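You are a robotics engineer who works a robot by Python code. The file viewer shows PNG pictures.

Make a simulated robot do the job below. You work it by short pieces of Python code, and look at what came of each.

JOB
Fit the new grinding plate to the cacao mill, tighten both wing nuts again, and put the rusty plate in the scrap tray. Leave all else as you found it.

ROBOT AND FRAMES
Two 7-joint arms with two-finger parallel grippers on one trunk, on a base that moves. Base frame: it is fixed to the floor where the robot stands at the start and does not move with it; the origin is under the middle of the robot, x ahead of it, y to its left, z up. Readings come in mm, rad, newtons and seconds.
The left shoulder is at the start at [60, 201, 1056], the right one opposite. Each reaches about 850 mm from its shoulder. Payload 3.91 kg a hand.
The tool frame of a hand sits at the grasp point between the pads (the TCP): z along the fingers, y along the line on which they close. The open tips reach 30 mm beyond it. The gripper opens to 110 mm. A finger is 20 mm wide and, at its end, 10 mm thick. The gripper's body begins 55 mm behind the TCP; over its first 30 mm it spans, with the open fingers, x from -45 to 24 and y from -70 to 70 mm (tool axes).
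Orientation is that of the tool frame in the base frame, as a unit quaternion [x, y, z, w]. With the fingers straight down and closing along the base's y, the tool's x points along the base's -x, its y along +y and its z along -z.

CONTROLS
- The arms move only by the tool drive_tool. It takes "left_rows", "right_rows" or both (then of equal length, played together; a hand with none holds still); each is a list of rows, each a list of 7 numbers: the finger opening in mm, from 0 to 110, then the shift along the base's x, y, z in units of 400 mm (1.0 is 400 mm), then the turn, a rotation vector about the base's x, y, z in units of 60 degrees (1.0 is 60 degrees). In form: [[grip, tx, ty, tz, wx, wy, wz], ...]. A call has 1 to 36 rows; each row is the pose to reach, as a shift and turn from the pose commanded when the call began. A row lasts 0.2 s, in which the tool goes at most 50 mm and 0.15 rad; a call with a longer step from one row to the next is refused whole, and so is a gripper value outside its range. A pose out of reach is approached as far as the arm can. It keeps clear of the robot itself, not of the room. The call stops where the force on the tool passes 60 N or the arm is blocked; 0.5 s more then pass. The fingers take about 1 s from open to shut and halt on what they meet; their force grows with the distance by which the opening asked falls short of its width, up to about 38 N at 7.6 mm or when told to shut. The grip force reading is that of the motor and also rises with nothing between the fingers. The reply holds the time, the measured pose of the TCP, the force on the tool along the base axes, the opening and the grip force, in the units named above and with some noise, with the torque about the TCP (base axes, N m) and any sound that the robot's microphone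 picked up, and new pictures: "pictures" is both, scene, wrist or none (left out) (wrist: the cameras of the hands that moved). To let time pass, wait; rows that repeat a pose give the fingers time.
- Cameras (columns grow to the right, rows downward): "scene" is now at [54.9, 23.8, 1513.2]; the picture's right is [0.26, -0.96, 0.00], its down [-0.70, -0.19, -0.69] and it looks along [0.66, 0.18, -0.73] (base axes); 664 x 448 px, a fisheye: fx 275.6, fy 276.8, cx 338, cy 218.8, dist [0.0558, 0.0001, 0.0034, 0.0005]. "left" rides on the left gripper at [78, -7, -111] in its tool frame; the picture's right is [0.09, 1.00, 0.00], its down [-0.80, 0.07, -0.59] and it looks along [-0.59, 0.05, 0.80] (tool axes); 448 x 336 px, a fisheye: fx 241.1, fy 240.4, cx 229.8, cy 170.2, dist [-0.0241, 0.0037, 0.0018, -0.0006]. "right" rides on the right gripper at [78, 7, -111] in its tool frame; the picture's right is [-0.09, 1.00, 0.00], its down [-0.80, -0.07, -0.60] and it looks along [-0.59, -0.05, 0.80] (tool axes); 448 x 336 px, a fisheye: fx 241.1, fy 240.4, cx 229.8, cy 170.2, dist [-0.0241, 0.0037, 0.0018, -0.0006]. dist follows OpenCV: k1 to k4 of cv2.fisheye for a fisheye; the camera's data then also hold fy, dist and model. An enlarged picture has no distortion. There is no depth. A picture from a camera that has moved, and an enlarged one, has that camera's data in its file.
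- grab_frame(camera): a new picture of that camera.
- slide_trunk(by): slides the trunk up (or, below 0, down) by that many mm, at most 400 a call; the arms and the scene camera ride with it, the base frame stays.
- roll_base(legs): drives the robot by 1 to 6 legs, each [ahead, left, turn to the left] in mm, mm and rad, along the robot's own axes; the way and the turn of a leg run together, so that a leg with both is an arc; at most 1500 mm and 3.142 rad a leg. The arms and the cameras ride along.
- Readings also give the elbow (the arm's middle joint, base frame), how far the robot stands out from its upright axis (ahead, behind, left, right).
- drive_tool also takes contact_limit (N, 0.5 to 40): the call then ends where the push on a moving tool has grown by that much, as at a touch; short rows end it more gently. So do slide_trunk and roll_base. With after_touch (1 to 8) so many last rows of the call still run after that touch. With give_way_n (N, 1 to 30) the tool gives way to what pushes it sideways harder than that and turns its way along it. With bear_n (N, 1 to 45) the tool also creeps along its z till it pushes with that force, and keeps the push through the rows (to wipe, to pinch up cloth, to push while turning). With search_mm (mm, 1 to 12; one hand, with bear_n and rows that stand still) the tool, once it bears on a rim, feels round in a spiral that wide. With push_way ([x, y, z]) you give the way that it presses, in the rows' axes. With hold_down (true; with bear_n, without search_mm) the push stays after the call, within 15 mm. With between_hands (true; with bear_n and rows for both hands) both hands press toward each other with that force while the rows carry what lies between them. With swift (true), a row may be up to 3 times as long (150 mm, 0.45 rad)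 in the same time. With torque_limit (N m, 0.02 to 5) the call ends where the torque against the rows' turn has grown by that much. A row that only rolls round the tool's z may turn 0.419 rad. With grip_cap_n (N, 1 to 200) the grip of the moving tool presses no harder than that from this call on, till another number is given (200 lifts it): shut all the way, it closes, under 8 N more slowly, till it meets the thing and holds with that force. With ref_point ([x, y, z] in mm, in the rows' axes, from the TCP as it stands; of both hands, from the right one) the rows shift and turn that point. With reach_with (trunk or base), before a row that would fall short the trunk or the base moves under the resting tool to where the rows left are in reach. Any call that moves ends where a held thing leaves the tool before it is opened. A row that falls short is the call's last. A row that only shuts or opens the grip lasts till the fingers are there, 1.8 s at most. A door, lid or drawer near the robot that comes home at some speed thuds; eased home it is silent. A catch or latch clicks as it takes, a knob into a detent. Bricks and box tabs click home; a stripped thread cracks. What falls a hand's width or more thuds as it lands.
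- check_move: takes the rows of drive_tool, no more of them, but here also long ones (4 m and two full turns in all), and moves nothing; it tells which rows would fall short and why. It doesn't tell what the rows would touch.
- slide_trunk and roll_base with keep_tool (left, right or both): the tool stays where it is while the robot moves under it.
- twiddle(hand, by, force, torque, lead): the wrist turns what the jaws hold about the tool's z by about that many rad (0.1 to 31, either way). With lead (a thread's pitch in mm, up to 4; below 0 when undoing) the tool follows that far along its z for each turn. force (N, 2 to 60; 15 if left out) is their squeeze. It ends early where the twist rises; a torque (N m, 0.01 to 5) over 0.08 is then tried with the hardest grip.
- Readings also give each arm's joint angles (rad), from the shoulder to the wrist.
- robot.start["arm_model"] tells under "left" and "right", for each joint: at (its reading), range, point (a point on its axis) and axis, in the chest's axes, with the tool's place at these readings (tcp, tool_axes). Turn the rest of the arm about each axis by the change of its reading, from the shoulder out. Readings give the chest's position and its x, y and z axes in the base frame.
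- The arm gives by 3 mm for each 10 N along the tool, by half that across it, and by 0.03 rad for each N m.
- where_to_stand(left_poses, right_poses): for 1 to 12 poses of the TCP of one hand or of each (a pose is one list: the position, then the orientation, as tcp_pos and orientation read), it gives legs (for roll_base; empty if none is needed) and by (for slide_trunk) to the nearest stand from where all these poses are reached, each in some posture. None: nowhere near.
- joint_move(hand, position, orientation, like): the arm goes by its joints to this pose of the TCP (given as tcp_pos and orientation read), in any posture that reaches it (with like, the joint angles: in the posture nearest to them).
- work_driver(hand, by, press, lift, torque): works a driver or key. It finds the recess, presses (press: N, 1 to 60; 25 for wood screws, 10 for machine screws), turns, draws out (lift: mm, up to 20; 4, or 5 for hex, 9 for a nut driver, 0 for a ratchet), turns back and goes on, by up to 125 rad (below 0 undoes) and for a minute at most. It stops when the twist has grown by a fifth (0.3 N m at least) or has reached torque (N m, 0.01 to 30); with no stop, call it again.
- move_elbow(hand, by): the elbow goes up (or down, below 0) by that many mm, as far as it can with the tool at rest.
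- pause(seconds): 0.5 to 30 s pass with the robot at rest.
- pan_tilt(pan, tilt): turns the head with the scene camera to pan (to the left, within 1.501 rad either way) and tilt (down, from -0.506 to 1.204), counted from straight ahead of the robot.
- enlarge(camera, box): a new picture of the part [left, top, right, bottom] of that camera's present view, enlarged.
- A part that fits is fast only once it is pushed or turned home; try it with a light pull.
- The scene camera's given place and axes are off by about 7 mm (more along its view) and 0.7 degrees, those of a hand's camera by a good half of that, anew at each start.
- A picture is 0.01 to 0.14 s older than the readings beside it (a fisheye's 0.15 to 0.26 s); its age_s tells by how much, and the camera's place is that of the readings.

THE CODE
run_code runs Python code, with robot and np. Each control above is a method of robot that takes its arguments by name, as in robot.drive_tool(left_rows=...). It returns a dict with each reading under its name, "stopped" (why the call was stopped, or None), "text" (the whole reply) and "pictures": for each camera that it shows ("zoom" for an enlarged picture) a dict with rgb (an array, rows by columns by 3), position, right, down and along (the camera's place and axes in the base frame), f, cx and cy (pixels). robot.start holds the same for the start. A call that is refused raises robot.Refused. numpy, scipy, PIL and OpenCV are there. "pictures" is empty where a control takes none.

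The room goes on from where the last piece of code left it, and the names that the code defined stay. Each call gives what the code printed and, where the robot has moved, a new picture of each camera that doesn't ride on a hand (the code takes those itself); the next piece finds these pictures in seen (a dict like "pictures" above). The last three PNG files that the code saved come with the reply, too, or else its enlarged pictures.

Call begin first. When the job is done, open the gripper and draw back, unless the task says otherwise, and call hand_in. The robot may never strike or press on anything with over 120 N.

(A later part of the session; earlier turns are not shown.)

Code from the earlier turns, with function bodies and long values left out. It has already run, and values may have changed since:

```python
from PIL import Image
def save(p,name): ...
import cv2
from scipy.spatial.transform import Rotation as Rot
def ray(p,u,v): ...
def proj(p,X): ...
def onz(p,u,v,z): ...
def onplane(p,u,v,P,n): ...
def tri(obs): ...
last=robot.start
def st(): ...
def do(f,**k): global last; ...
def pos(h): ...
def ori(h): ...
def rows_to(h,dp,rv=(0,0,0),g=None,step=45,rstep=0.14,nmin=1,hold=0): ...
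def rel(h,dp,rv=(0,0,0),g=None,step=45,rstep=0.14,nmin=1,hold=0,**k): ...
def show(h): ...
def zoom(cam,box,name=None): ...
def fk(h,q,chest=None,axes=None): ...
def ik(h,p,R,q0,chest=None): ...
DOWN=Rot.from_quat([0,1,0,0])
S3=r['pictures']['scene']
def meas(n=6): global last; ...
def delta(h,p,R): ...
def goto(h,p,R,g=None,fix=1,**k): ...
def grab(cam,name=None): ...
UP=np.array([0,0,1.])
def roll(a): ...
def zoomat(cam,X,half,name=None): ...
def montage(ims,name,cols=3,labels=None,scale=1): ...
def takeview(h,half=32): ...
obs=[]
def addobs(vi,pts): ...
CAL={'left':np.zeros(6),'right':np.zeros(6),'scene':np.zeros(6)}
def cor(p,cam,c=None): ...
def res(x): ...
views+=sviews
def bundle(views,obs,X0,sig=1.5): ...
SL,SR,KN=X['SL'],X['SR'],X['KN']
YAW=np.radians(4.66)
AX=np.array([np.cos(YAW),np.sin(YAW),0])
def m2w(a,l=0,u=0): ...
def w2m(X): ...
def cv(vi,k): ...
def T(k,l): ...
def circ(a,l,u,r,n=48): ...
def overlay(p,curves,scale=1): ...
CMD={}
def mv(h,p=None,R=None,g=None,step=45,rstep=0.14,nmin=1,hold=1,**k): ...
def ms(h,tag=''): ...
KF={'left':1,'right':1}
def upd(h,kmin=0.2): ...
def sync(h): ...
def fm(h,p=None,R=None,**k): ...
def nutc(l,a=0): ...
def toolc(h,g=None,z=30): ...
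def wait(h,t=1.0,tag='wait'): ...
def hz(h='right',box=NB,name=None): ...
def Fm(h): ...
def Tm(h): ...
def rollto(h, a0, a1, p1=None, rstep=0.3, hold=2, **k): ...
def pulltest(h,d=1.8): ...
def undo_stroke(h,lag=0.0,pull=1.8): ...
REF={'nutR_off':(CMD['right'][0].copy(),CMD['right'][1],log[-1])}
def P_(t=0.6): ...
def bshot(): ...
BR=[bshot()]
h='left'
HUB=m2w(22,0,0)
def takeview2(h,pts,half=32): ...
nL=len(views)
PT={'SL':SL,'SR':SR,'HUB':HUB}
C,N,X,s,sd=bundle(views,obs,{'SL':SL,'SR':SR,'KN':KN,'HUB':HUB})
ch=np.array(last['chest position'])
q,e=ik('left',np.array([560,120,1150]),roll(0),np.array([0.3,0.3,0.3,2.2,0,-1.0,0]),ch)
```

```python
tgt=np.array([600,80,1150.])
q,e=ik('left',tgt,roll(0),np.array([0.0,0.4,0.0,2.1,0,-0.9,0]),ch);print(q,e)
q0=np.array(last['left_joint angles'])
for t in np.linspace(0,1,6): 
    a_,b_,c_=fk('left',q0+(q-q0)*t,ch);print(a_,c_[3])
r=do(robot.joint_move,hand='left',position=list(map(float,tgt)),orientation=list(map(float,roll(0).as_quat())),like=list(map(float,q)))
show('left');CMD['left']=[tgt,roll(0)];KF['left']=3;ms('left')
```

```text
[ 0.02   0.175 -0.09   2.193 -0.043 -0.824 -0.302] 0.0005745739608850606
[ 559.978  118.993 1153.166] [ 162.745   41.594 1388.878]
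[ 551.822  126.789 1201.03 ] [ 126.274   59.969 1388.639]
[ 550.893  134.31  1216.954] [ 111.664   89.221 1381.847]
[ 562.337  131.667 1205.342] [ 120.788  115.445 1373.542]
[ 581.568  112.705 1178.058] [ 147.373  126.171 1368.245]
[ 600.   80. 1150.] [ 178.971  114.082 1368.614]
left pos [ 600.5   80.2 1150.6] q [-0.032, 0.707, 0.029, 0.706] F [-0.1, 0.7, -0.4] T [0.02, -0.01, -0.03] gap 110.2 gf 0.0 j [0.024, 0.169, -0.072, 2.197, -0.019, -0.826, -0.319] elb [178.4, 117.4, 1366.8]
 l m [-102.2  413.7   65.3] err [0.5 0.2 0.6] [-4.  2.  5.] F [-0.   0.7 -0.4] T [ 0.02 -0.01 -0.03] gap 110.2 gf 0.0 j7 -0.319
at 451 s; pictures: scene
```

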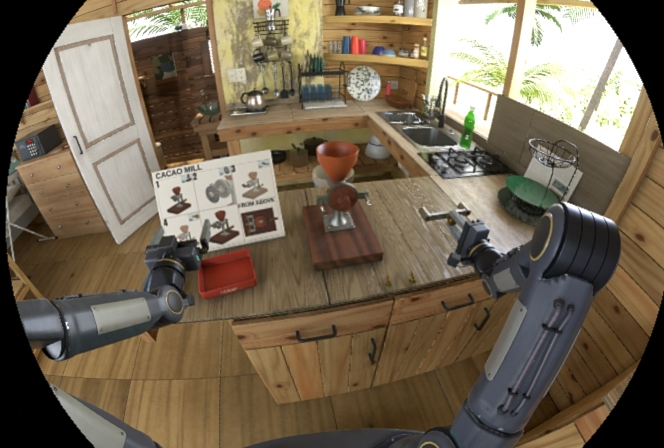

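```python
h='left'
fm(h,m2w(-80,150,20),roll(-0.8));show(h)
fm(h,m2w(-80,0,0),roll(-np.pi/2),g=60);show(h);ms(h)
fm(h,m2w(-60,0,0),roll(-np.pi/2));ms(h)
P_();z=zoomat(h,HUB,70);zs=zoomat('scene',m2w(20,0),30)
cs=[(circ(23.5,-.4,-.6,13),'red'),(circ(25.5,-.4,-.6,15),'red'),(circ(46,-.4,-.6,17),'lime'),(circ(46,-.4,-.6,42),'cyan')]
montage([overlay(cor(z,h),cs,1.5),overlay(cor(BR[-1]['sc'],'scene'),cs),overlay(cv(nL,'HUB'),cs,1.5),overlay(cv(nL+2,'HUB'),cs,1.5)],'a.png',cols=2)
```

```text
left pos [ 645.8 -181.8 1105.4] q [-0.301, 0.639, -0.249, 0.663] F [0.5, 0.1, -0.8] T [0.0, 0.0, -0.01] gap 110.2 gf 0.0 j [-0.363, 0.754, 0.267, 1.897, 0.641, -1.295, 0.007] elb [335.7, 10.7, 1315.2]
left pos [ 655.6 -329.2 1084.8] q [-0.519, 0.48, -0.478, 0.521] F [-0.4, 0.0, -0.1] T [-0.02, 0.0, -0.03] gap 59.8 gf 0.1 j [-0.49, 1.121, 0.473, 1.487, 0.691, -1.445, 0.529] elb [384.8, -83.5, 1243.7]
 l m [-80.5   1.2  -0.5] err [-0.4  1.  -0.4] [ 3. -0.  1.] F [-0.4  0.  -0.1] T [-0.02  0.   -0.03] gap 59.8 gf 0.1 j7 0.529
 l m [-59.7   0.3   1.5] err [0.2 0.2 1.2] [3. 1. 2.] F [ 1.  -0.1 -0.1] T [ 0.02 -0.02  0.01] gap 59.8 gf 0.0 j7 0.511
at 456 s; pictures: scene, a.png
```

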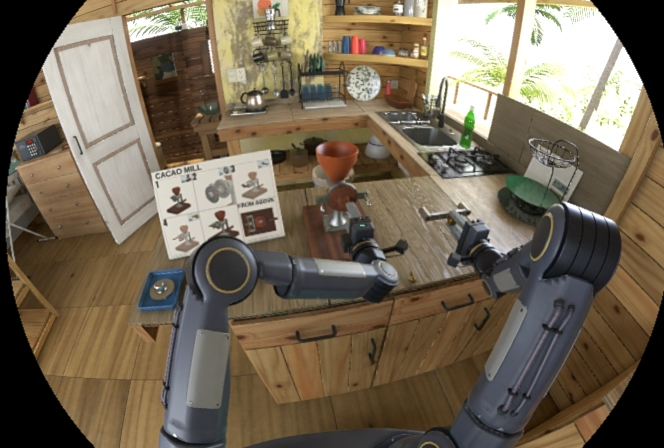

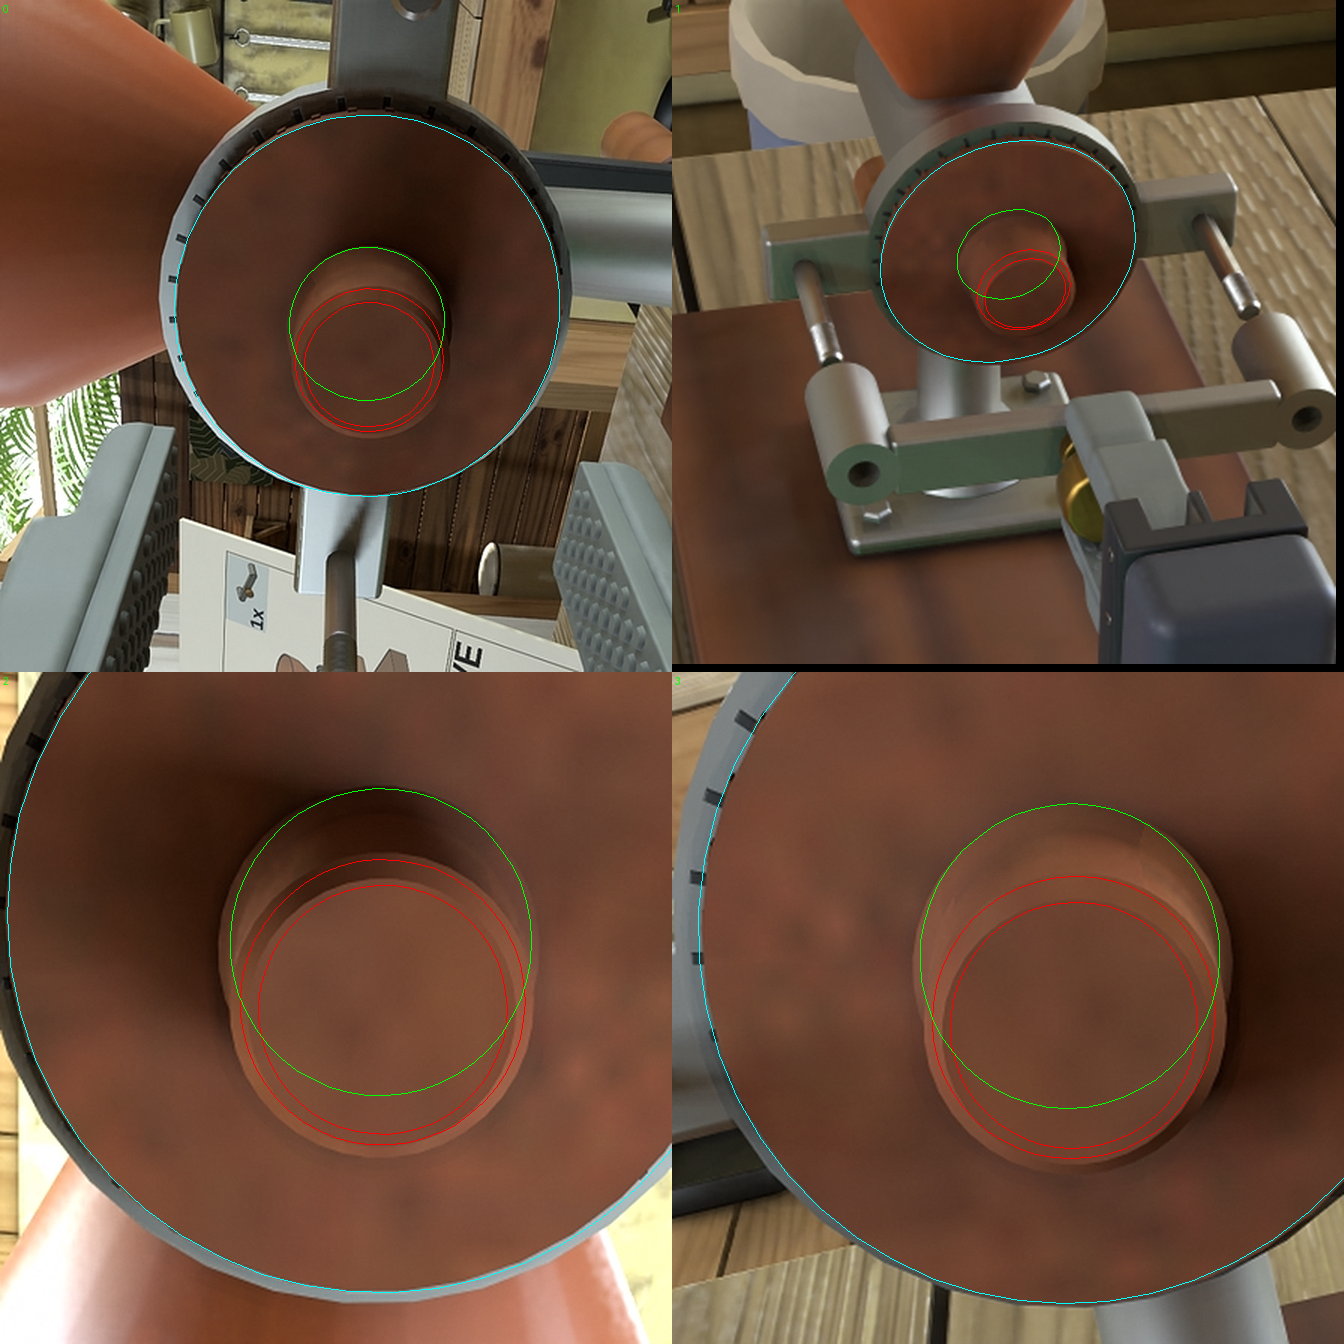

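```python
R_=roll(-np.pi/2)
fm(h,m2w(-30,-.3,-.5),R_,g=50,step=15);ms(h)
fm(h,m2w(-10,-.3,-.5),R_,step=10);ms(h)
r=fm(h,m2w(11,-.3,-.5),R_,step=3,contact_limit=4);P_();ms(h)
LB=[160,80,300,220]
z0=hz(h,LB)
mv(h,g=38,hold=1);mv(h,g=0,hold=4);P_();ms(h,'grip');show(h)
z1=hz(h,LB);zs=zoomat('scene',m2w(20,0),30)
REF['rusty_grip']=(CMD[h][0].copy(),CMD[h][1],z1,grab(h),zs)
montage([z0,z1],'a.png',cols=2,scale=1.5);save(zs,'b.png')
```

```text
l m [-31.2  -0.7   0.3] err [-1.  -0.3  0.6] [-2.  2.  1.] F [ 0.4  0.3 -0.7] T [0.02 0.03 0.03] gap 49.8 gf 0.0 j7 0.489
 l m [-10.6  -1.   -0.3] err [-0.4 -0.6  0.1] [-1.  2. -0.] F [-0.2  0.6 -0.6] T [ 0.06 -0.04  0.  ] gap 49.8 gf 0.1 j7 0.469
 l m [ 9.8 -1.2 -1.8] err [-1.  -0.7 -1. ] [-2.  4. -0.] F [ 0.2  0.2 -0.5] T [-0.02  0.    0.  ] gap 49.8 gf 0.0 j7 0.447
grip l m [ 9.9 -0.8 -1.9] err [-0.9 -0.3 -1.1] [-1. -1. -1.] F [ 1.9 -1.   2.9] T [ 0.03 -0.03 -0.05] gap 31.4 gf 38.2 j7 0.447
left pos [ 745.9 -323.8 1083.4] q [0.52, -0.479, 0.48, -0.519] F [2.0, -0.8, 2.9] T [0.03, -0.03, -0.05] gap 31.4 gf 38.2 j [-0.44, 1.222, 0.431, 1.175, 0.644, -1.206, 0.447] elb [407.3, -86.0, 1211.7]
at 464 s; pictures: scene, a.png, b.png
```

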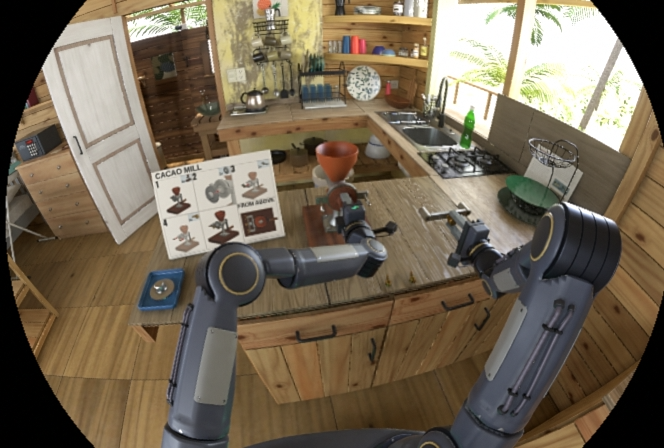

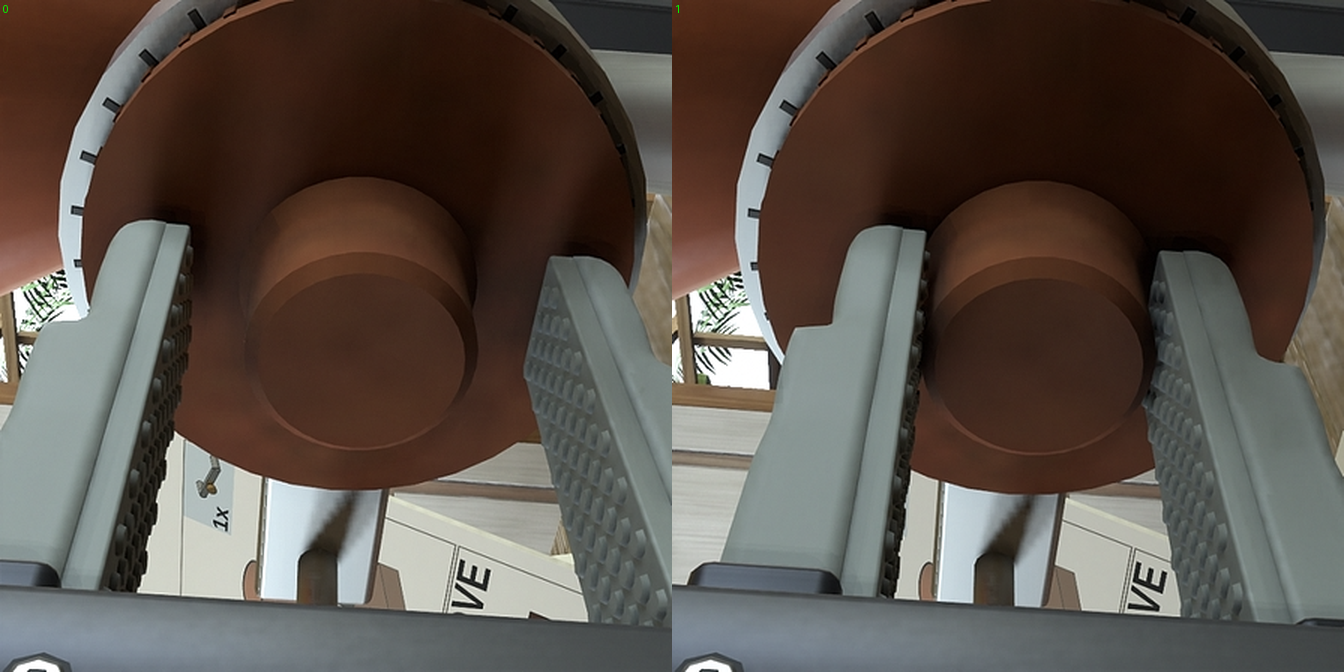

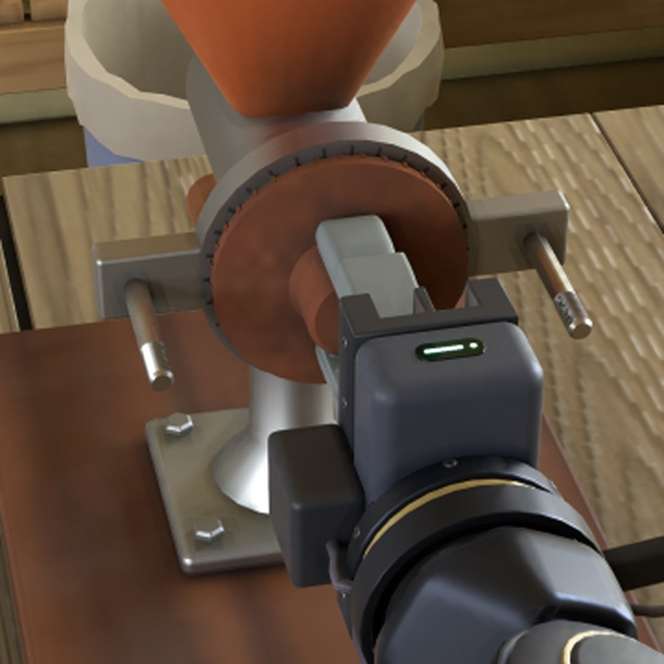

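```python
mv(h,CMD[h][0]+UP*0.5,hold=2);P_();ms(h)
def pshot():
    P_();return {'z':hz('left',[150,55,310,215]),'cmd':(CMD['left'][0].copy(),CMD['left'][1]),'sc':zoomat('scene',m2w(30,0),26)}
PL=[pshot()]
for d in(3,5,6,6,6,10):
    r=mv(h,CMD[h][0]-AX*d,step=1.5,hold=2);PL.append(pshot());ms(h)
    if r['stopped'] or np.linalg.norm(Fm(h))>12:break
montage([b['sc'] for b in PL[1:]],'a.png',scale=0.67);montage([b['z'] for b in PL[1:]],'b.png')
```

```text
l m [ 9.9 -0.8 -1.9] err [-0.9 -0.3 -1.6] [-1.  1.  1.] F [ 1.1 -0.3  1.2] T [ 0.01 -0.02 -0.01] gap 31.4 gf 38.1 j7 0.447
 l m [ 8.8 -0.2 -1.5] err [ 1.   0.3 -1.2] [-1. -1. -1.] F [ 1.1 -1.5  1. ] T [ 0.01 -0.05 -0.03] gap 31.4 gf 38.0 j7 0.45
 l m [ 3.6  0.9 -1.2] err [ 0.8  1.3 -0.9] [-1. -1. -1.] F [ 0.8 -2.9  0.9] T [-0.02 -0.02 -0.04] gap 31.4 gf 38.3 j7 0.457
 l m [-4.2 -0.2 -2. ] err [-1.   0.2 -1.7] [-1. -1. -1.] F [ 1.1 -0.9  0.9] T [-0.02 -0.03 -0.08] gap 31.4 gf 37.3 j7 0.464
 l m [-6.9 -0.6 -0.3] err [ 2.3 -0.1 -0. ] [-1.  3.  3.] F [-0.5  0.   0.2] T [-0.02  0.11 -0.04] gap 31.4 gf 37.9 j7 0.464
 l m [-15.1   0.3  -0.1] err [0.1 0.7 0.2] [-1.  5.  1.] F [ 0.  -1.  -0.3] T [-0.01  0.11  0.01] gap 31.4 gf 38.1 j7 0.473
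 l m [-24.1   1.4   0.5] err [1.1 1.9 0.8] [-1.  5. -1.] F [-0.3  0.1  0.4] T [-0.01  0.09  0.03] gap 31.4 gf 38.1 j7 0.482
at 478 s; pictures: scene, a.png, b.png
```

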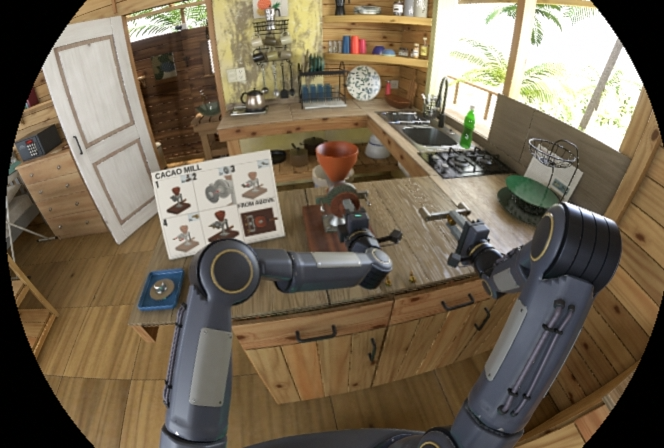

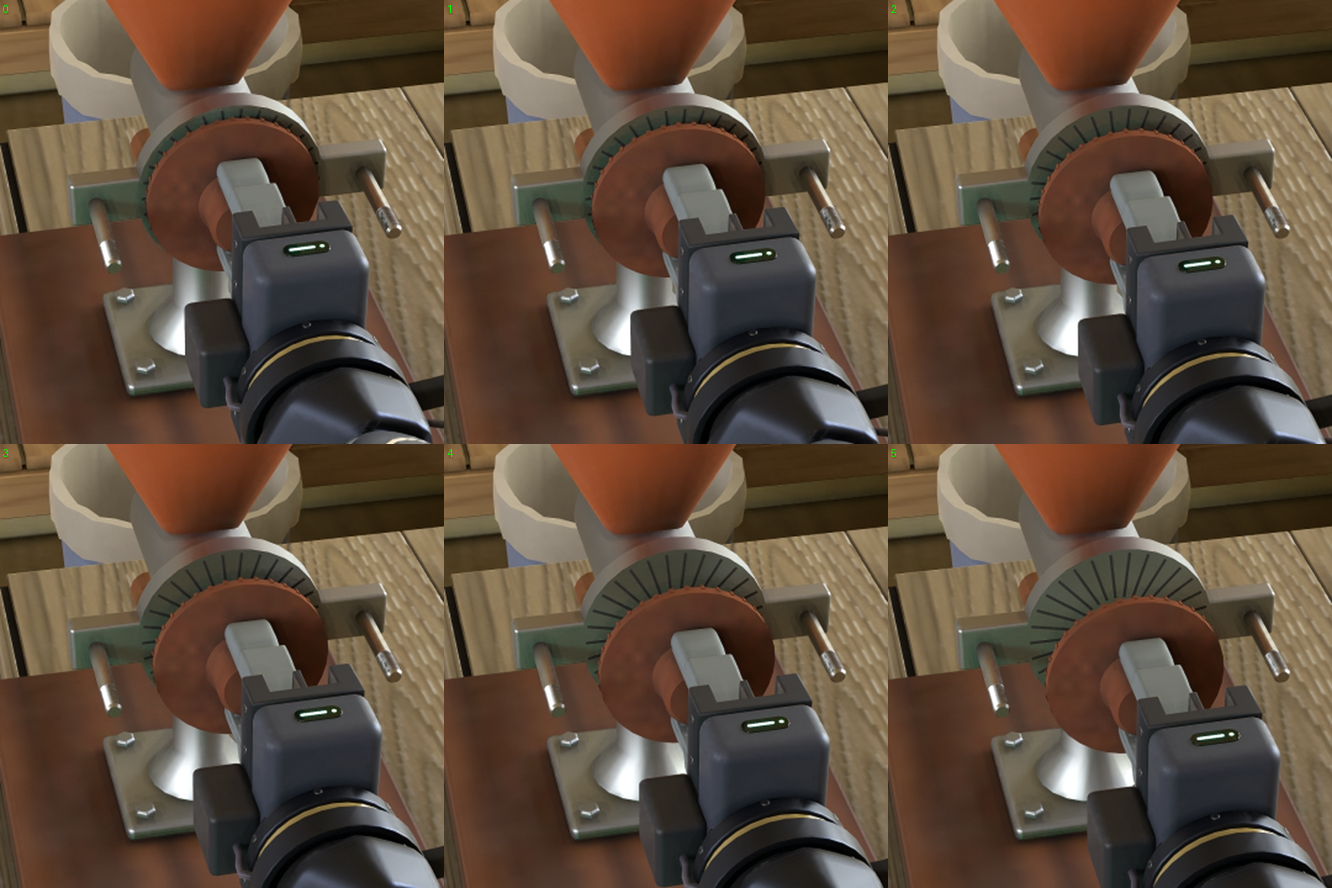

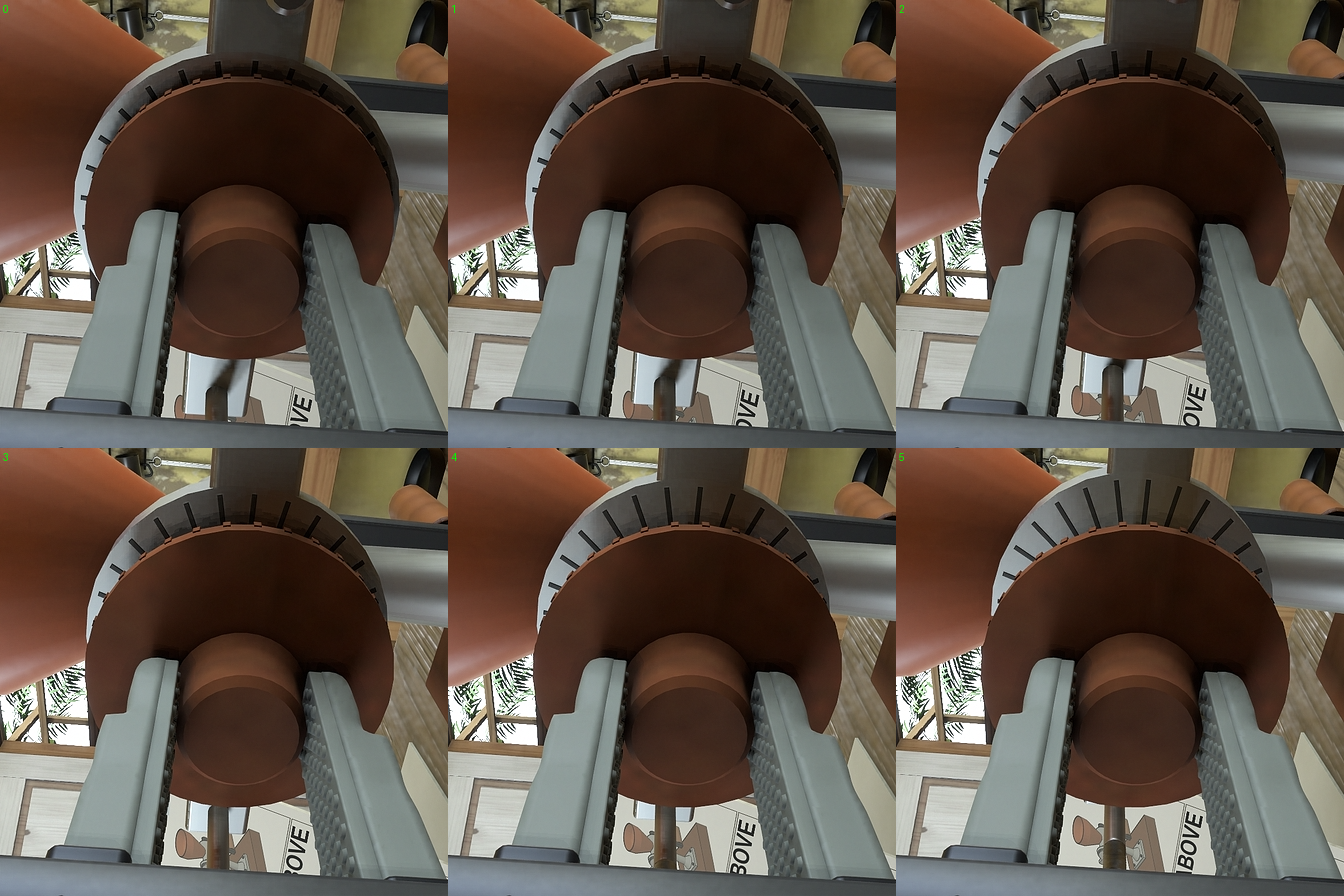

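```python
fm(h,m2w(-90,0,0),step=15);ms(h)
fm(h,m2w(-100,170,10),step=25);ms(h);show(h)
P_()
SH=zoomat('scene',m2w(45,0),22,'a.png')
RB=[150,55,310,215]
RustyInHand=[hz('left',[190,70,270,150]),hz('left',RB)]
```

```text
l m [-89.9  -0.2  -0. ] err [ 0.1 -0.1 -0. ] [-2.  6.  1.] F [ 0.6  0.3 -3.2] T [-0.01  0.12 -0.01] gap 31.4 gf 38.0 j7 0.543
 l m [-101.1  169.7   10.1] err [-0.9 -0.2  0.1] [-2.  5.  0.] F [-0.8 -0.  -2.9] T [0.02 0.14 0.01] gap 31.4 gf 38.2 j7 0.74
left pos [ 621.4 -162.9 1095.4] q [0.523, -0.48, 0.478, -0.517] F [-0.8, -0.1, -2.9] T [0.01, 0.14, 0.01] gap 31.4 gf 38.2 j [-0.194, 0.747, 0.449, 2.014, 0.581, -1.401, 0.74] elb [344.7, 46.3, 1304.5]
at 482 s; pictures: scene, a.png
```

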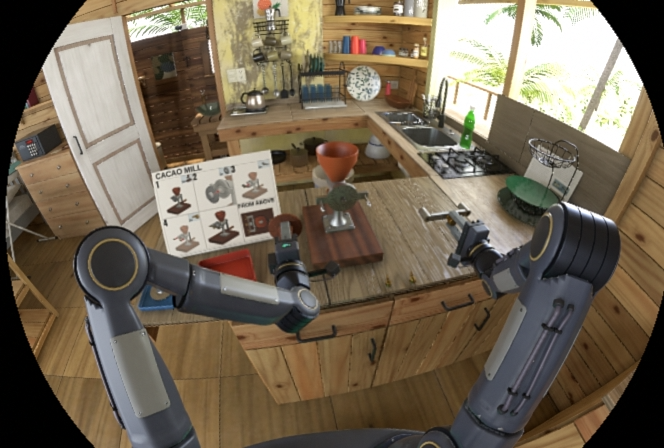

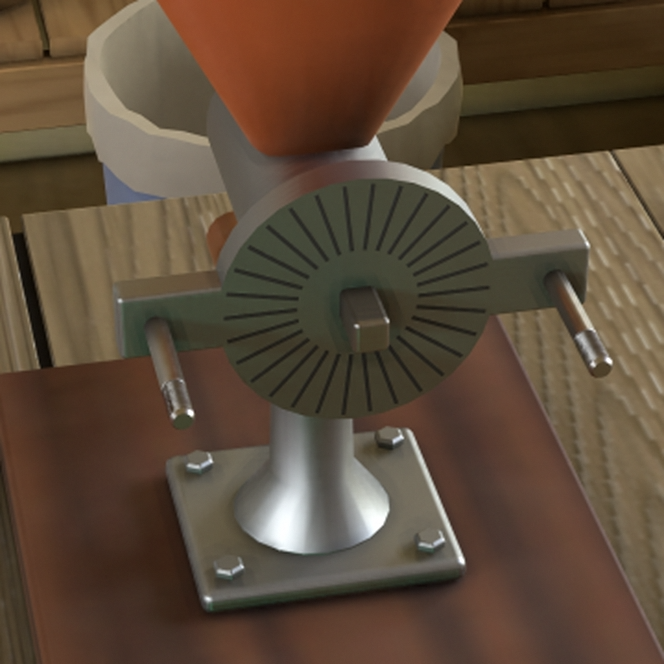

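```python
RV=Rot.from_rotvec([-0.35,0,0])*Rot.from_rotvec([0,0,-np.pi/2-YAW])*roll(-np.pi/2)
print(RV.as_matrix())
for pv in([480,100,1270],[450,50,1280],[480,200,1270]):
    pv=np.array(pv,float)
    dp,rv=delta('left',pv,RV)
    print(pv,robot.check_move(left_rows=rows_to('left',dp,rv))['text'])
    q,e=ik('left',pv,RV,np.array(last['left_joint angles']),ch);print(q,e,fk('left',q,ch)[2][3])
    d=np.array([125,-210,1520])-(pv+RV.apply([0,0,42]));print(np.linalg.norm(d),np.degrees(np.arccos(d@RV.apply([0,0,1])/np.linalg.norm(d))))
```

```text
[[-1.    -0.    -0.   ]
 [ 0.    -0.343 -0.939]
 [-0.    -0.939  0.343]]
[ 480.  100. 1270.] every row is in reach
[-1.882 -0.573 -2.064  1.455 -2.102 -1.739  2.982] 0.009742452204621369 [ 176.328  260.249 1263.468]
504.7047459662825 48.423786951331614
[ 450.   50. 1280.] every row is in reach
[-1.731 -0.501 -1.864  1.667 -2.073 -1.622  2.918] 0.007957385800300271 [ 146.147  251.247 1279.878]
452.946222142443 51.08392547417868
[ 480.  200. 1270.] every row is in reach
[ 1.193  0.587  0.786  1.242 -2.008 -1.987  2.982] 28.638439325871477 [ 189.403  258.849 1261.15 ]
564.6557799340867 40.578114234725625
at 482 s; pictures: scene
```

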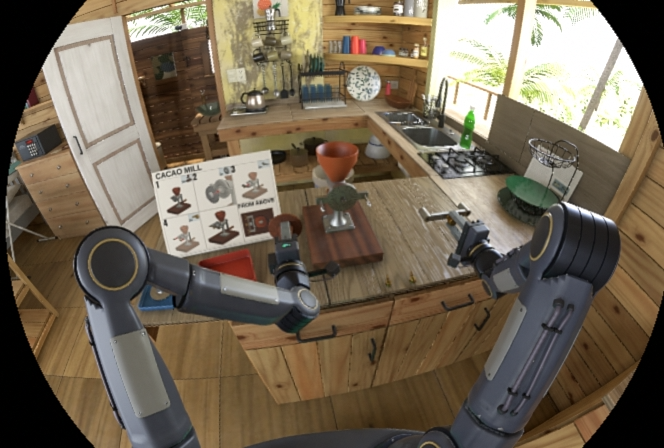

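```python
qd,e=ik('left',np.array([560,50,1120.]),DOWN,np.array([0,0.4,0,1.4,-0.35,1.3,0]),ch);print(qd,e)
for ang in(2.0,2.2,2.4):
  for pv in([480,0,1270],[500,-50,1250],[520,50,1280]):
    pv=np.array(pv,float);q=qd.copy()
    for t in np.linspace(0,1,8):
        Rt=Rot.from_rotvec([-ang*t,0,0])*DOWN
        q,e=ik('left',np.array([560,50,1120.])*(1-t)+pv*t,Rt,q,ch)
    d=np.array([125,-210,1520])-(pv+Rt.apply([0,0,42]))
    print(ang,pv,q,round(e,1),fk('left',q,ch)[2][3],round(np.linalg.norm(d)),round(np.degrees(np.arccos(d@Rt.apply([0,0,1])/np.linalg.norm(d)))))
c3=cor(S3,'scene')
print([onz(c3,u,v,935) for u,v in[(198,260),(250,250),(256,277),(200,291)]],[onz(c3,u,v,900) for u,v in[(203,299),(255,284)]])
ST=zoom('scene',[130,235,270,315],'a.png')
```

```text
[-0.095  0.404  0.007  1.3   -0.352  1.482  0.141] 0.0003984483011028779
2.0 [ 480.    0. 1270.] [ 0.52   0.315  0.209  1.717  1.444  1.866 -0.449] 0.0 [ 211.094  157.977 1340.436] 458 56
2.0 [ 500.  -50. 1250.] [ 0.466  0.394  0.291  1.747  1.443  1.721 -0.545] 0.0 [ 236.21   160.621 1329.626] 468 63
2.0 [ 520.   50. 1280.] [ 0.621  0.44   0.293  1.459  1.423  1.895 -0.298] 0.0 [ 237.218  182.394 1315.077] 505 54
2.2 [ 480.    0. 1270.] [ 0.55   0.374  0.27   1.79   1.572  1.914 -0.523] 0.0 [ 225.49   167.335 1329.902] 456 53
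2.2 [ 500.  -50. 1250.] [ 0.493  0.47   0.352  1.803  1.563  1.781 -0.639] 0.0 [ 255.002  170.224 1314.782] 465 58
2.2 [ 520.   50. 1280.] [ 0.649  0.483  0.351  1.544  1.554  1.918 -0.359] 0.0 [ 245.257  190.635 1305.171] 503 52
2.4 [ 480.    0. 1270.] [ 0.568  0.442  0.343  1.854  1.691  1.967 -0.597] 0.0 [ 241.944  176.575 1316.953] 455 51
2.4 [ 500.  -50. 1250.] [ 0.507  0.556  0.423  1.848  1.669  1.847 -0.729] 0.0 [ 276.097  178.658 1296.59 ] 464 55
2.4 [ 520.   50. 1280.] [ 0.667  0.533  0.418  1.622  1.679  1.948 -0.421] 0.0 [ 255.164  198.498 1293.564] 503 52
[array([734.421, 145.038, 935.   ]), array([763.233, -23.59 , 935.   ]), array([649.004, -52.547, 935.   ]), array([609.192, 108.763, 935.   ])] [array([607.584, 111.781, 900.   ]), array([653.006, -41.97 , 900.   ])]
at 482 s; pictures: a.png
```

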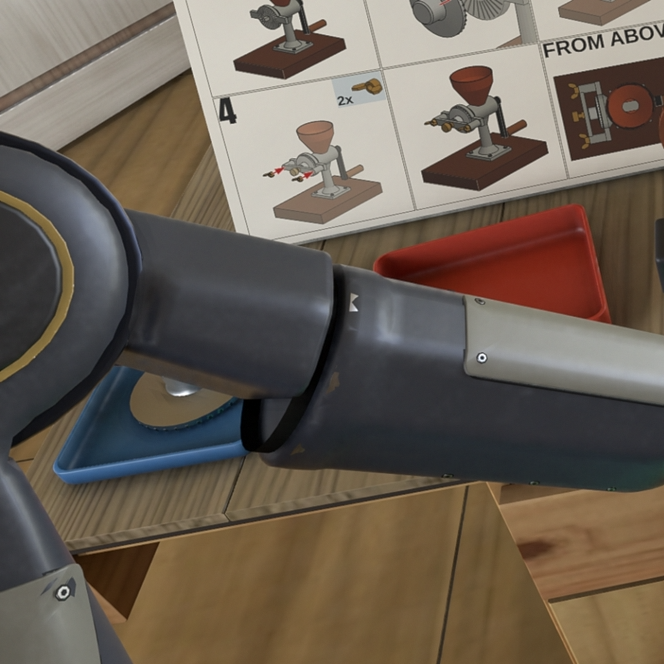

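```python
h='left'
fm(h,[670,-40,1090],roll(0),rstep=0.12,step=30);show(h)
fm(h,[600,20,1090],DOWN,rstep=0.1,hold=2);show(h)
PV=np.array([490,0,1265.]);RV=Rot.from_rotvec([-2.2,0,0])*DOWN
dp,rv=delta('left',PV,RV)
print(robot.check_move(left_rows=rows_to('left',dp,rv))['text'])
```

```text
left pos [ 669.5  -38.5 1090.7] q [-0.026, 0.708, 0.026, 0.705] F [0.4, -0.7, -3.0] T [-0.02, 0.1, -0.01] gap 31.4 gf 38.0 j [-0.232, 0.588, -0.054, 2.007, 0.298, -1.061, -0.473] elb [301.9, 59.9, 1335.3]
left pos [ 598.6   20.3 1088.6] q [-0.001, 1.0, 0.0, 0.002] F [-0.2, -0.1, -2.8] T [0.01, -0.02, -0.03] gap 31.4 gf 37.5 j [0.138, 0.574, 0.456, 1.22, 2.56, -1.506, -2.808] elb [301.3, 122.8, 1314.0]
every row is in reach
at 490 s; pictures: scene
```

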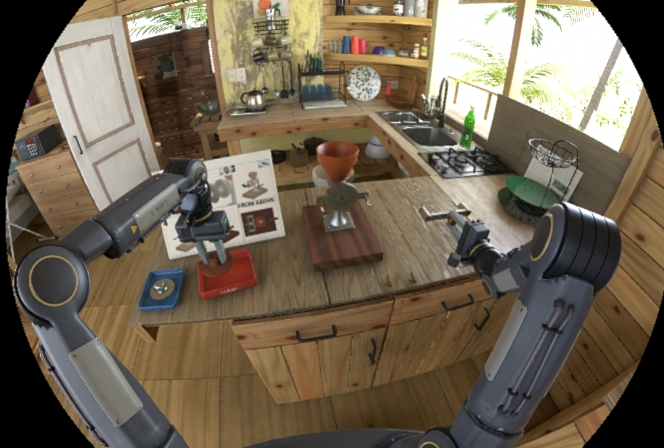

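```python
fm(h,[480,20,1130],DOWN);show(h)
tgt=np.array([480,20,1150.])
q0=np.array(last['left_joint angles'])
q,e=ik('left',tgt,DOWN,np.r_[q0[:4],q0[4]-np.pi,-q0[5],q0[6]+np.pi],ch);print(q,e)
for t in np.linspace(0,1,7): 
    a_,b_,c_=fk('left',q0+(q-q0)*t,ch);print(a_,a_+b_@[0,0,45])
```

```text
left pos [ 478.7   18.6 1129.3] q [0.002, 1.0, 0.001, -0.001] F [-0.8, 0.9, -3.5] T [0.04, 0.03, 0.0] gap 31.4 gf 38.4 j [0.407, 0.229, 0.756, 1.6, 2.655, -1.51, -2.735] elb [191.6, 144.7, 1354.1]
[ 0.396  0.232  0.76   1.536 -0.484  1.571  0.394] 0.0001574349207214259
[ 476.561   16.613 1131.537] [ 476.629   16.689 1086.537]
[ 606.371   55.145 1185.279] [ 634.785   63.552 1151.412]
[ 675.094   22.837 1287.892] [ 718.445   24.018 1275.881]
[ 664.368  -67.645 1339.521] [ 705.221  -86.465 1338.167]
[ 603.868 -133.583 1292.169] [ 631.305 -167.016 1279.74 ]
[ 536.476 -101.217 1196.216] [ 548.992 -127.685 1162.043]
[ 480.   20. 1150.] [ 480.      19.998 1105.   ]
at 491 s; pictures: scene
```

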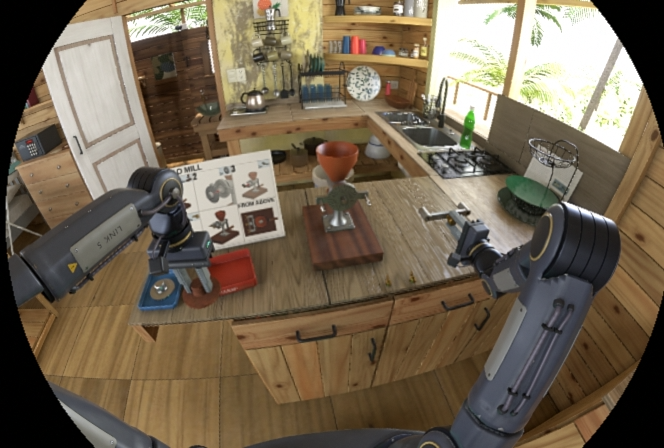

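```python
try:
    r=do(robot.joint_move,hand='left',position=list(map(float,tgt)),orientation=list(map(float,DOWN.as_quat())),like=list(map(float,q)))
    show('left');CMD['left']=[tgt,DOWN];KF['left']=3;ms('left');print(r['text'][-200:])
except robot.Refused as e: print('REF',e)
P_();montage([RustyInHand[1],hz('left',RB)],'a.png',cols=2)
```

```text
REF it found no way there; nothing moved
at 492 s; pictures: scene, a.png
```

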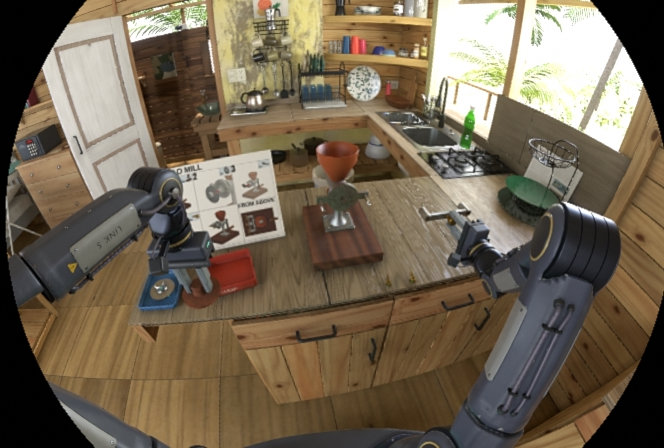

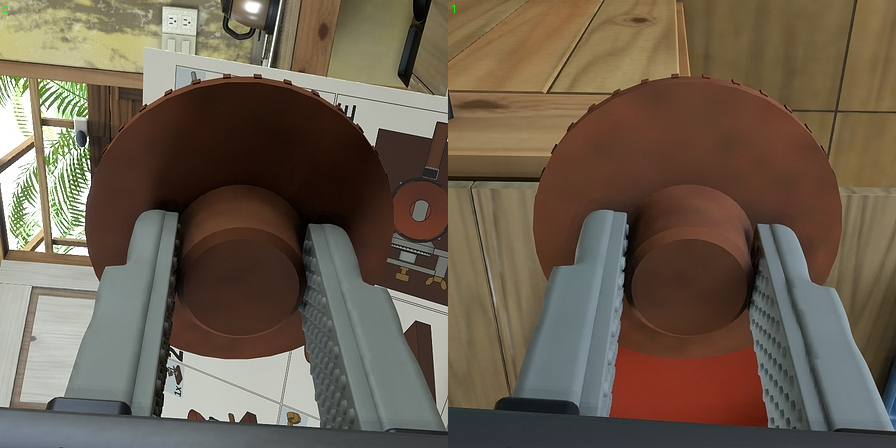

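```python
def jpath(h,qs):
    for qq in qs:
        p_,T_,_=fk(h,np.array(qq));R__=Rot.from_matrix(T_)
        r=do(robot.joint_move,hand=h,position=list(map(float,p_)),orientation=list(map(float,R__.as_quat())),like=list(map(float,qq)))
        CMD[h]=[p_,R__];KF[h]=3;show(h)
        if r['stopped']: sync(h);return False
    return True
q0=np.array(last['left_joint angles'])
qv,e=ik('left',PV,RV,np.array([0.55,0.374,0.27,1.79,1.572,1.914,-0.523]),ch);print(qv,e)
for t in np.linspace(0,1,7): 
    a_,b_,c_=fk('left',q0+(qv-q0)*t,ch);print(a_,a_+b_@[0,0,45])
jpath('left',[q0+(qv-q0)*t for t in(0.3,0.65,1)])
r=do(robot.pan_tilt,pan=0.4,tilt=0.55);P_()
pc=pos('left')+ori('left').apply([0,0,42])
VR=zoomat('scene',pc,32,'a.png');VR['tcp']=pos('left');VR['R']=ori('left')
```

```text
[ 0.541  0.408  0.27   1.759  1.567  1.905 -0.526] 6.221133601410267e-05
[ 476.714   16.427 1132.166] [ 476.925   16.462 1087.166]
[ 588.411   34.811 1126.205] [ 610.199   33.352 1086.858]
[ 667.444   44.142 1159.762] [ 704.61    39.125 1134.893]
[ 695.846   31.691 1208.857] [ 738.258   18.335 1201.942]
[ 668.353    4.173 1248.907] [ 704.714  -20.752 1257.94 ]
[ 592.787  -15.211 1266.941] [ 613.497  -49.771 1286.985]
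[ 490.   -0. 1265.] [ 490.     -36.381 1291.484]
left pos [ 655.8   46.2 1150.6] q [-0.26, 0.864, -0.17, 0.396] F [0.1, -0.1, -3.2] T [-0.01, 0.06, 0.01] gap 31.4 gf 37.5 j [0.407, 0.267, 0.564, 1.655, 2.353, -0.476, -2.082] elb [202.6, 144.8, 1351.4]
Traceback (most recent call last):
  File "code57", line 13, in <module>
    jpath('left',[q0+(qv-q0)*t for t in(0.3,0.65,1)])
    ~~~~~^^^^^^^^^^^^^^^^^^^^^^^^^^^^^^^^^^^^^^^^^^^^
  File "code57", line 5, in jpath
    r=do(robot.joint_move,hand=h,position=list(map(float,p_)),orientation=list(map(float,R__.as_quat())),like=list(map(float,qq)))
  File "code3", line 7, in do
    r=f(**k)
Refused: it found no way there; nothing moved
at 494 s; pictures: scene
```

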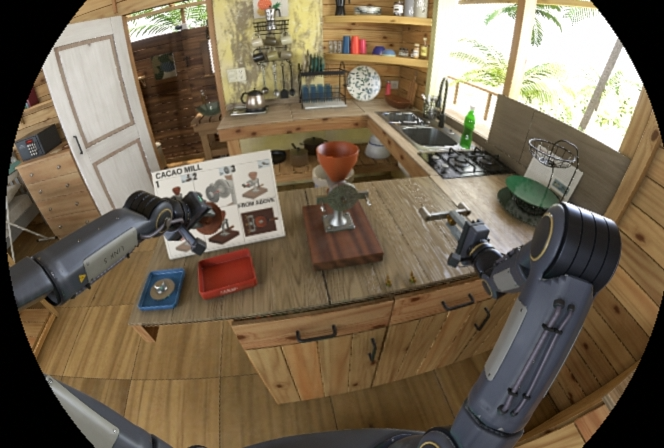

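```python
for t in(1.0,0.8,0.7,0.55,0.5):
    try:
        jpath('left',[q0+(qv-q0)*t]);print('ok',t);break
    except robot.Refused as e: print(t,e)
```

```text
1.0 it found no way there; nothing moved
0.8 it found no way there; nothing moved
0.7 it found no way there; nothing moved
left pos [ 693.1   25.6 1222.5] q [-0.258, 0.673, -0.47, 0.51] F [-0.7, -0.4, -3.7] T [0.03, 0.13, 0.03] gap 31.4 gf 38.2 j [0.443, 0.314, 0.443, 1.693, 2.054, 0.384, -1.504] elb [213.5, 153.4, 1343.9]
ok 0.55
at 496 s; pictures: scene
```

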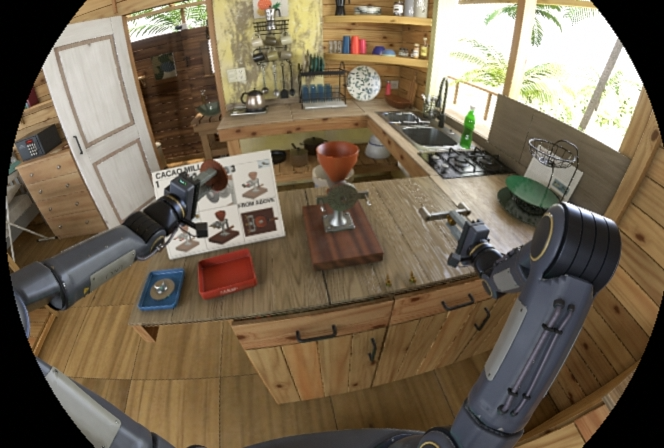

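```python
sync('left')
dp,rv=delta('left',PV,RV)
print(robot.check_move(left_rows=rows_to('left',dp,rv))['text'])
fm('left',PV,RV,rstep=0.1,step=30,hold=2);show('left');ms('left')
r=do(robot.pan_tilt,pan=0.4,tilt=0.55);P_()
pc=pos('left')+ori('left').apply([0,0,42])
VR=zoomat('scene',pc,34,'a.png');VR['tcp']=pos('left');VR['R']=ori('left')
```

```text
every row is in reach
left pos [ 489.9    0.7 1266.2] q [-0.001, -0.453, 0.891, 0.0] F [0.0, 0.9, -4.0] T [0.06, 0.0, -0.04] gap 31.4 gf 37.6 j [0.782, 0.445, 0.597, 1.765, 1.482, 1.785, -0.518] elb [220.9, 203.8, 1307.7]
 l m [-218.9  343.5  180.9] err [-0.   0.4  0.6] [-1. -1. -0.] F [ 0.1  0.9 -4. ] T [ 0.06 -0.   -0.04] gap 31.4 gf 37.6 j7 -0.518
at 502 s; pictures: scene, a.png
```

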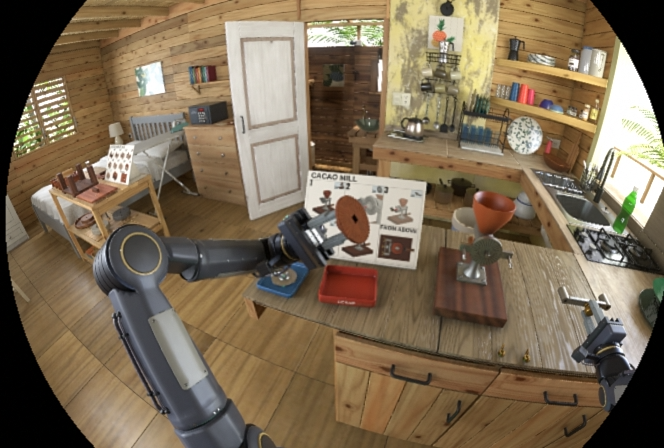

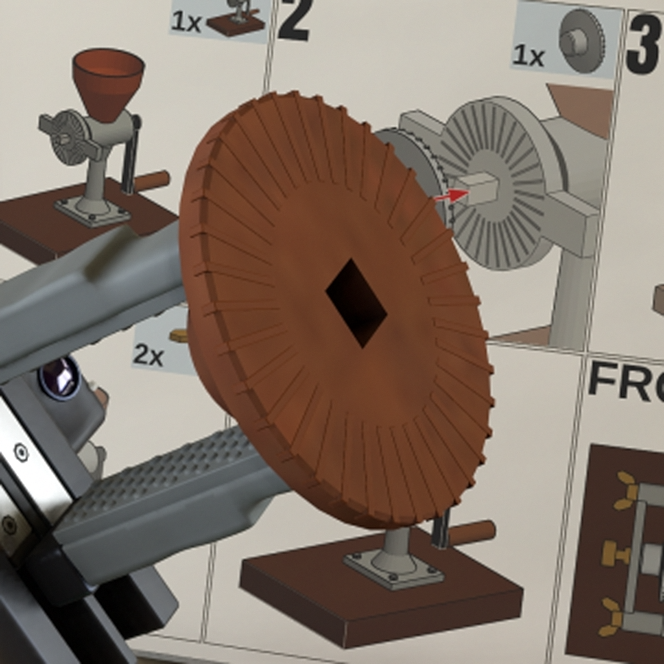

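```python
def rectify(p,cam,tcp,R,z,half=48,s=8):
    q=cor(p,cam);n=int(2*half*s)
    xs=(np.arange(n)-n/2)/s
    Xg,Yg=np.meshgrid(xs,xs)  # image right = tool x, image down = tool y
    Pw=tcp+R.apply(np.c_[Xg.ravel(),Yg.ravel(),np.full(Xg.size,z)])-q['position']
    c=np.c_[Pw@q['right'],Pw@q['down'],Pw@q['along']]
    u=(q['cx']+q['f']*c[:,0]/c[:,2]).reshape(n,n).astype(np.float32);v=(q['cy']+q['f']*c[:,1]/c[:,2]).reshape(n,n).astype(np.float32)
    return cv2.remap(p['rgb'],u,v,cv2.INTER_CUBIC)
def sock(p,corners,z=42):
    q=cor(p,'scene');R=p['R'];t=p['tcp']
    c=np.array([R.inv().apply(onplane(q,u,v,t+R.apply([0,0,z]),R.apply([0,0,1]))-t)[:2] for u,v in corners])
    m=c.mean(0);d=c-m
    ang=np.angle(np.sum((d[:,0]+1j*d[:,1])**4)*-1)/4
    print('centre',m,'sides',np.linalg.norm(c-np.roll(c,1,0),axis=1),'edge angles',np.degrees(np.arctan2(*(c-np.roll(c,1,0))[:,::-1].T)),'angle',np.degrees(ang))
    return ang
sock(VR,[(351,258),(387,314),(363,348),(325,293)])
Image.fromarray(rectify(VR,'scene',VR['tcp'],VR['R'],42)).save('a.png')
Rteeth=hz('left',[195,70,275,150]);save(Rteeth,'b.png')
```

```text
centre [ 0.195 -1.803] sides [13.349 12.825 12.717 12.767] edge angles [-179.735   89.93    -0.051  -87.233] angle 0.740207037199202
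at 502 s; pictures: a.png, b.png
```

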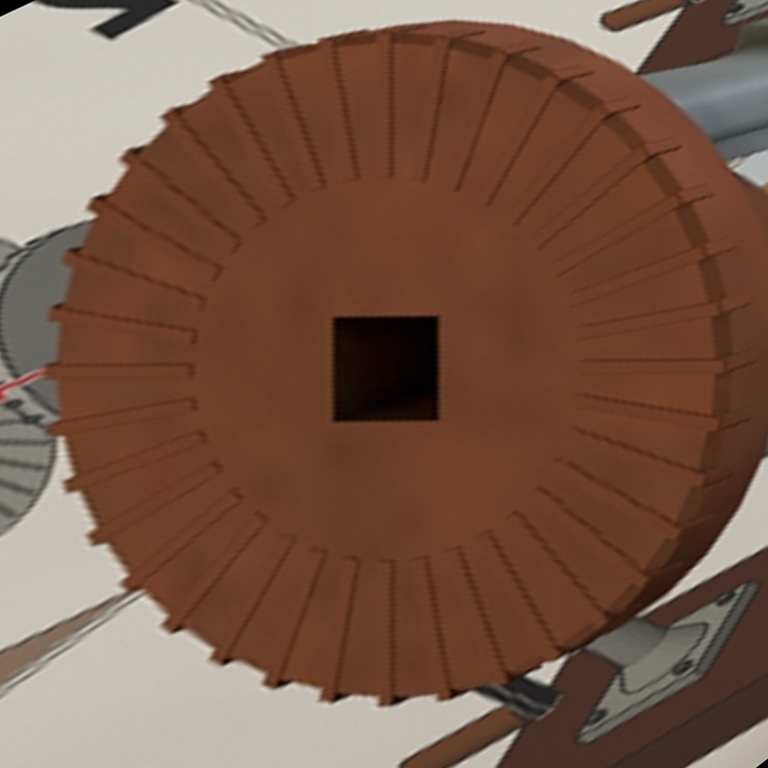

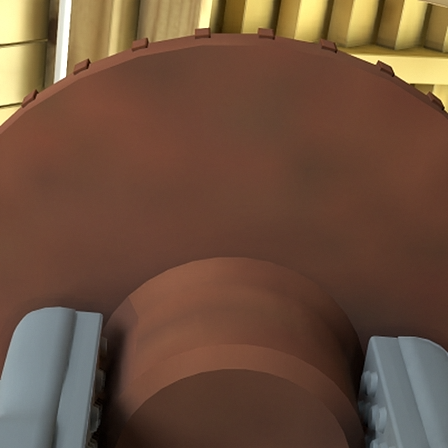

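```python
h='left'
fm(h,[570,20,1110],DOWN,rstep=0.1,step=30,hold=2);show(h)
r=do(robot.pan_tilt,pan=0.3,tilt=0.7);P_()
ZT=zoomat('scene',[690,120,915],75,'a.png')
```

```text
left pos [ 570.3   20.  1110.7] q [0.0, 1.0, -0.002, 0.001] F [0.9, 0.1, -3.7] T [0.04, -0.03, -0.01] gap 31.4 gf 38.2 j [-0.016, 0.452, 0.215, 1.299, -0.435, 1.484, 0.269] elb [269.3, 104.9, 1343.5]
at 509 s; pictures: scene, a.png
```

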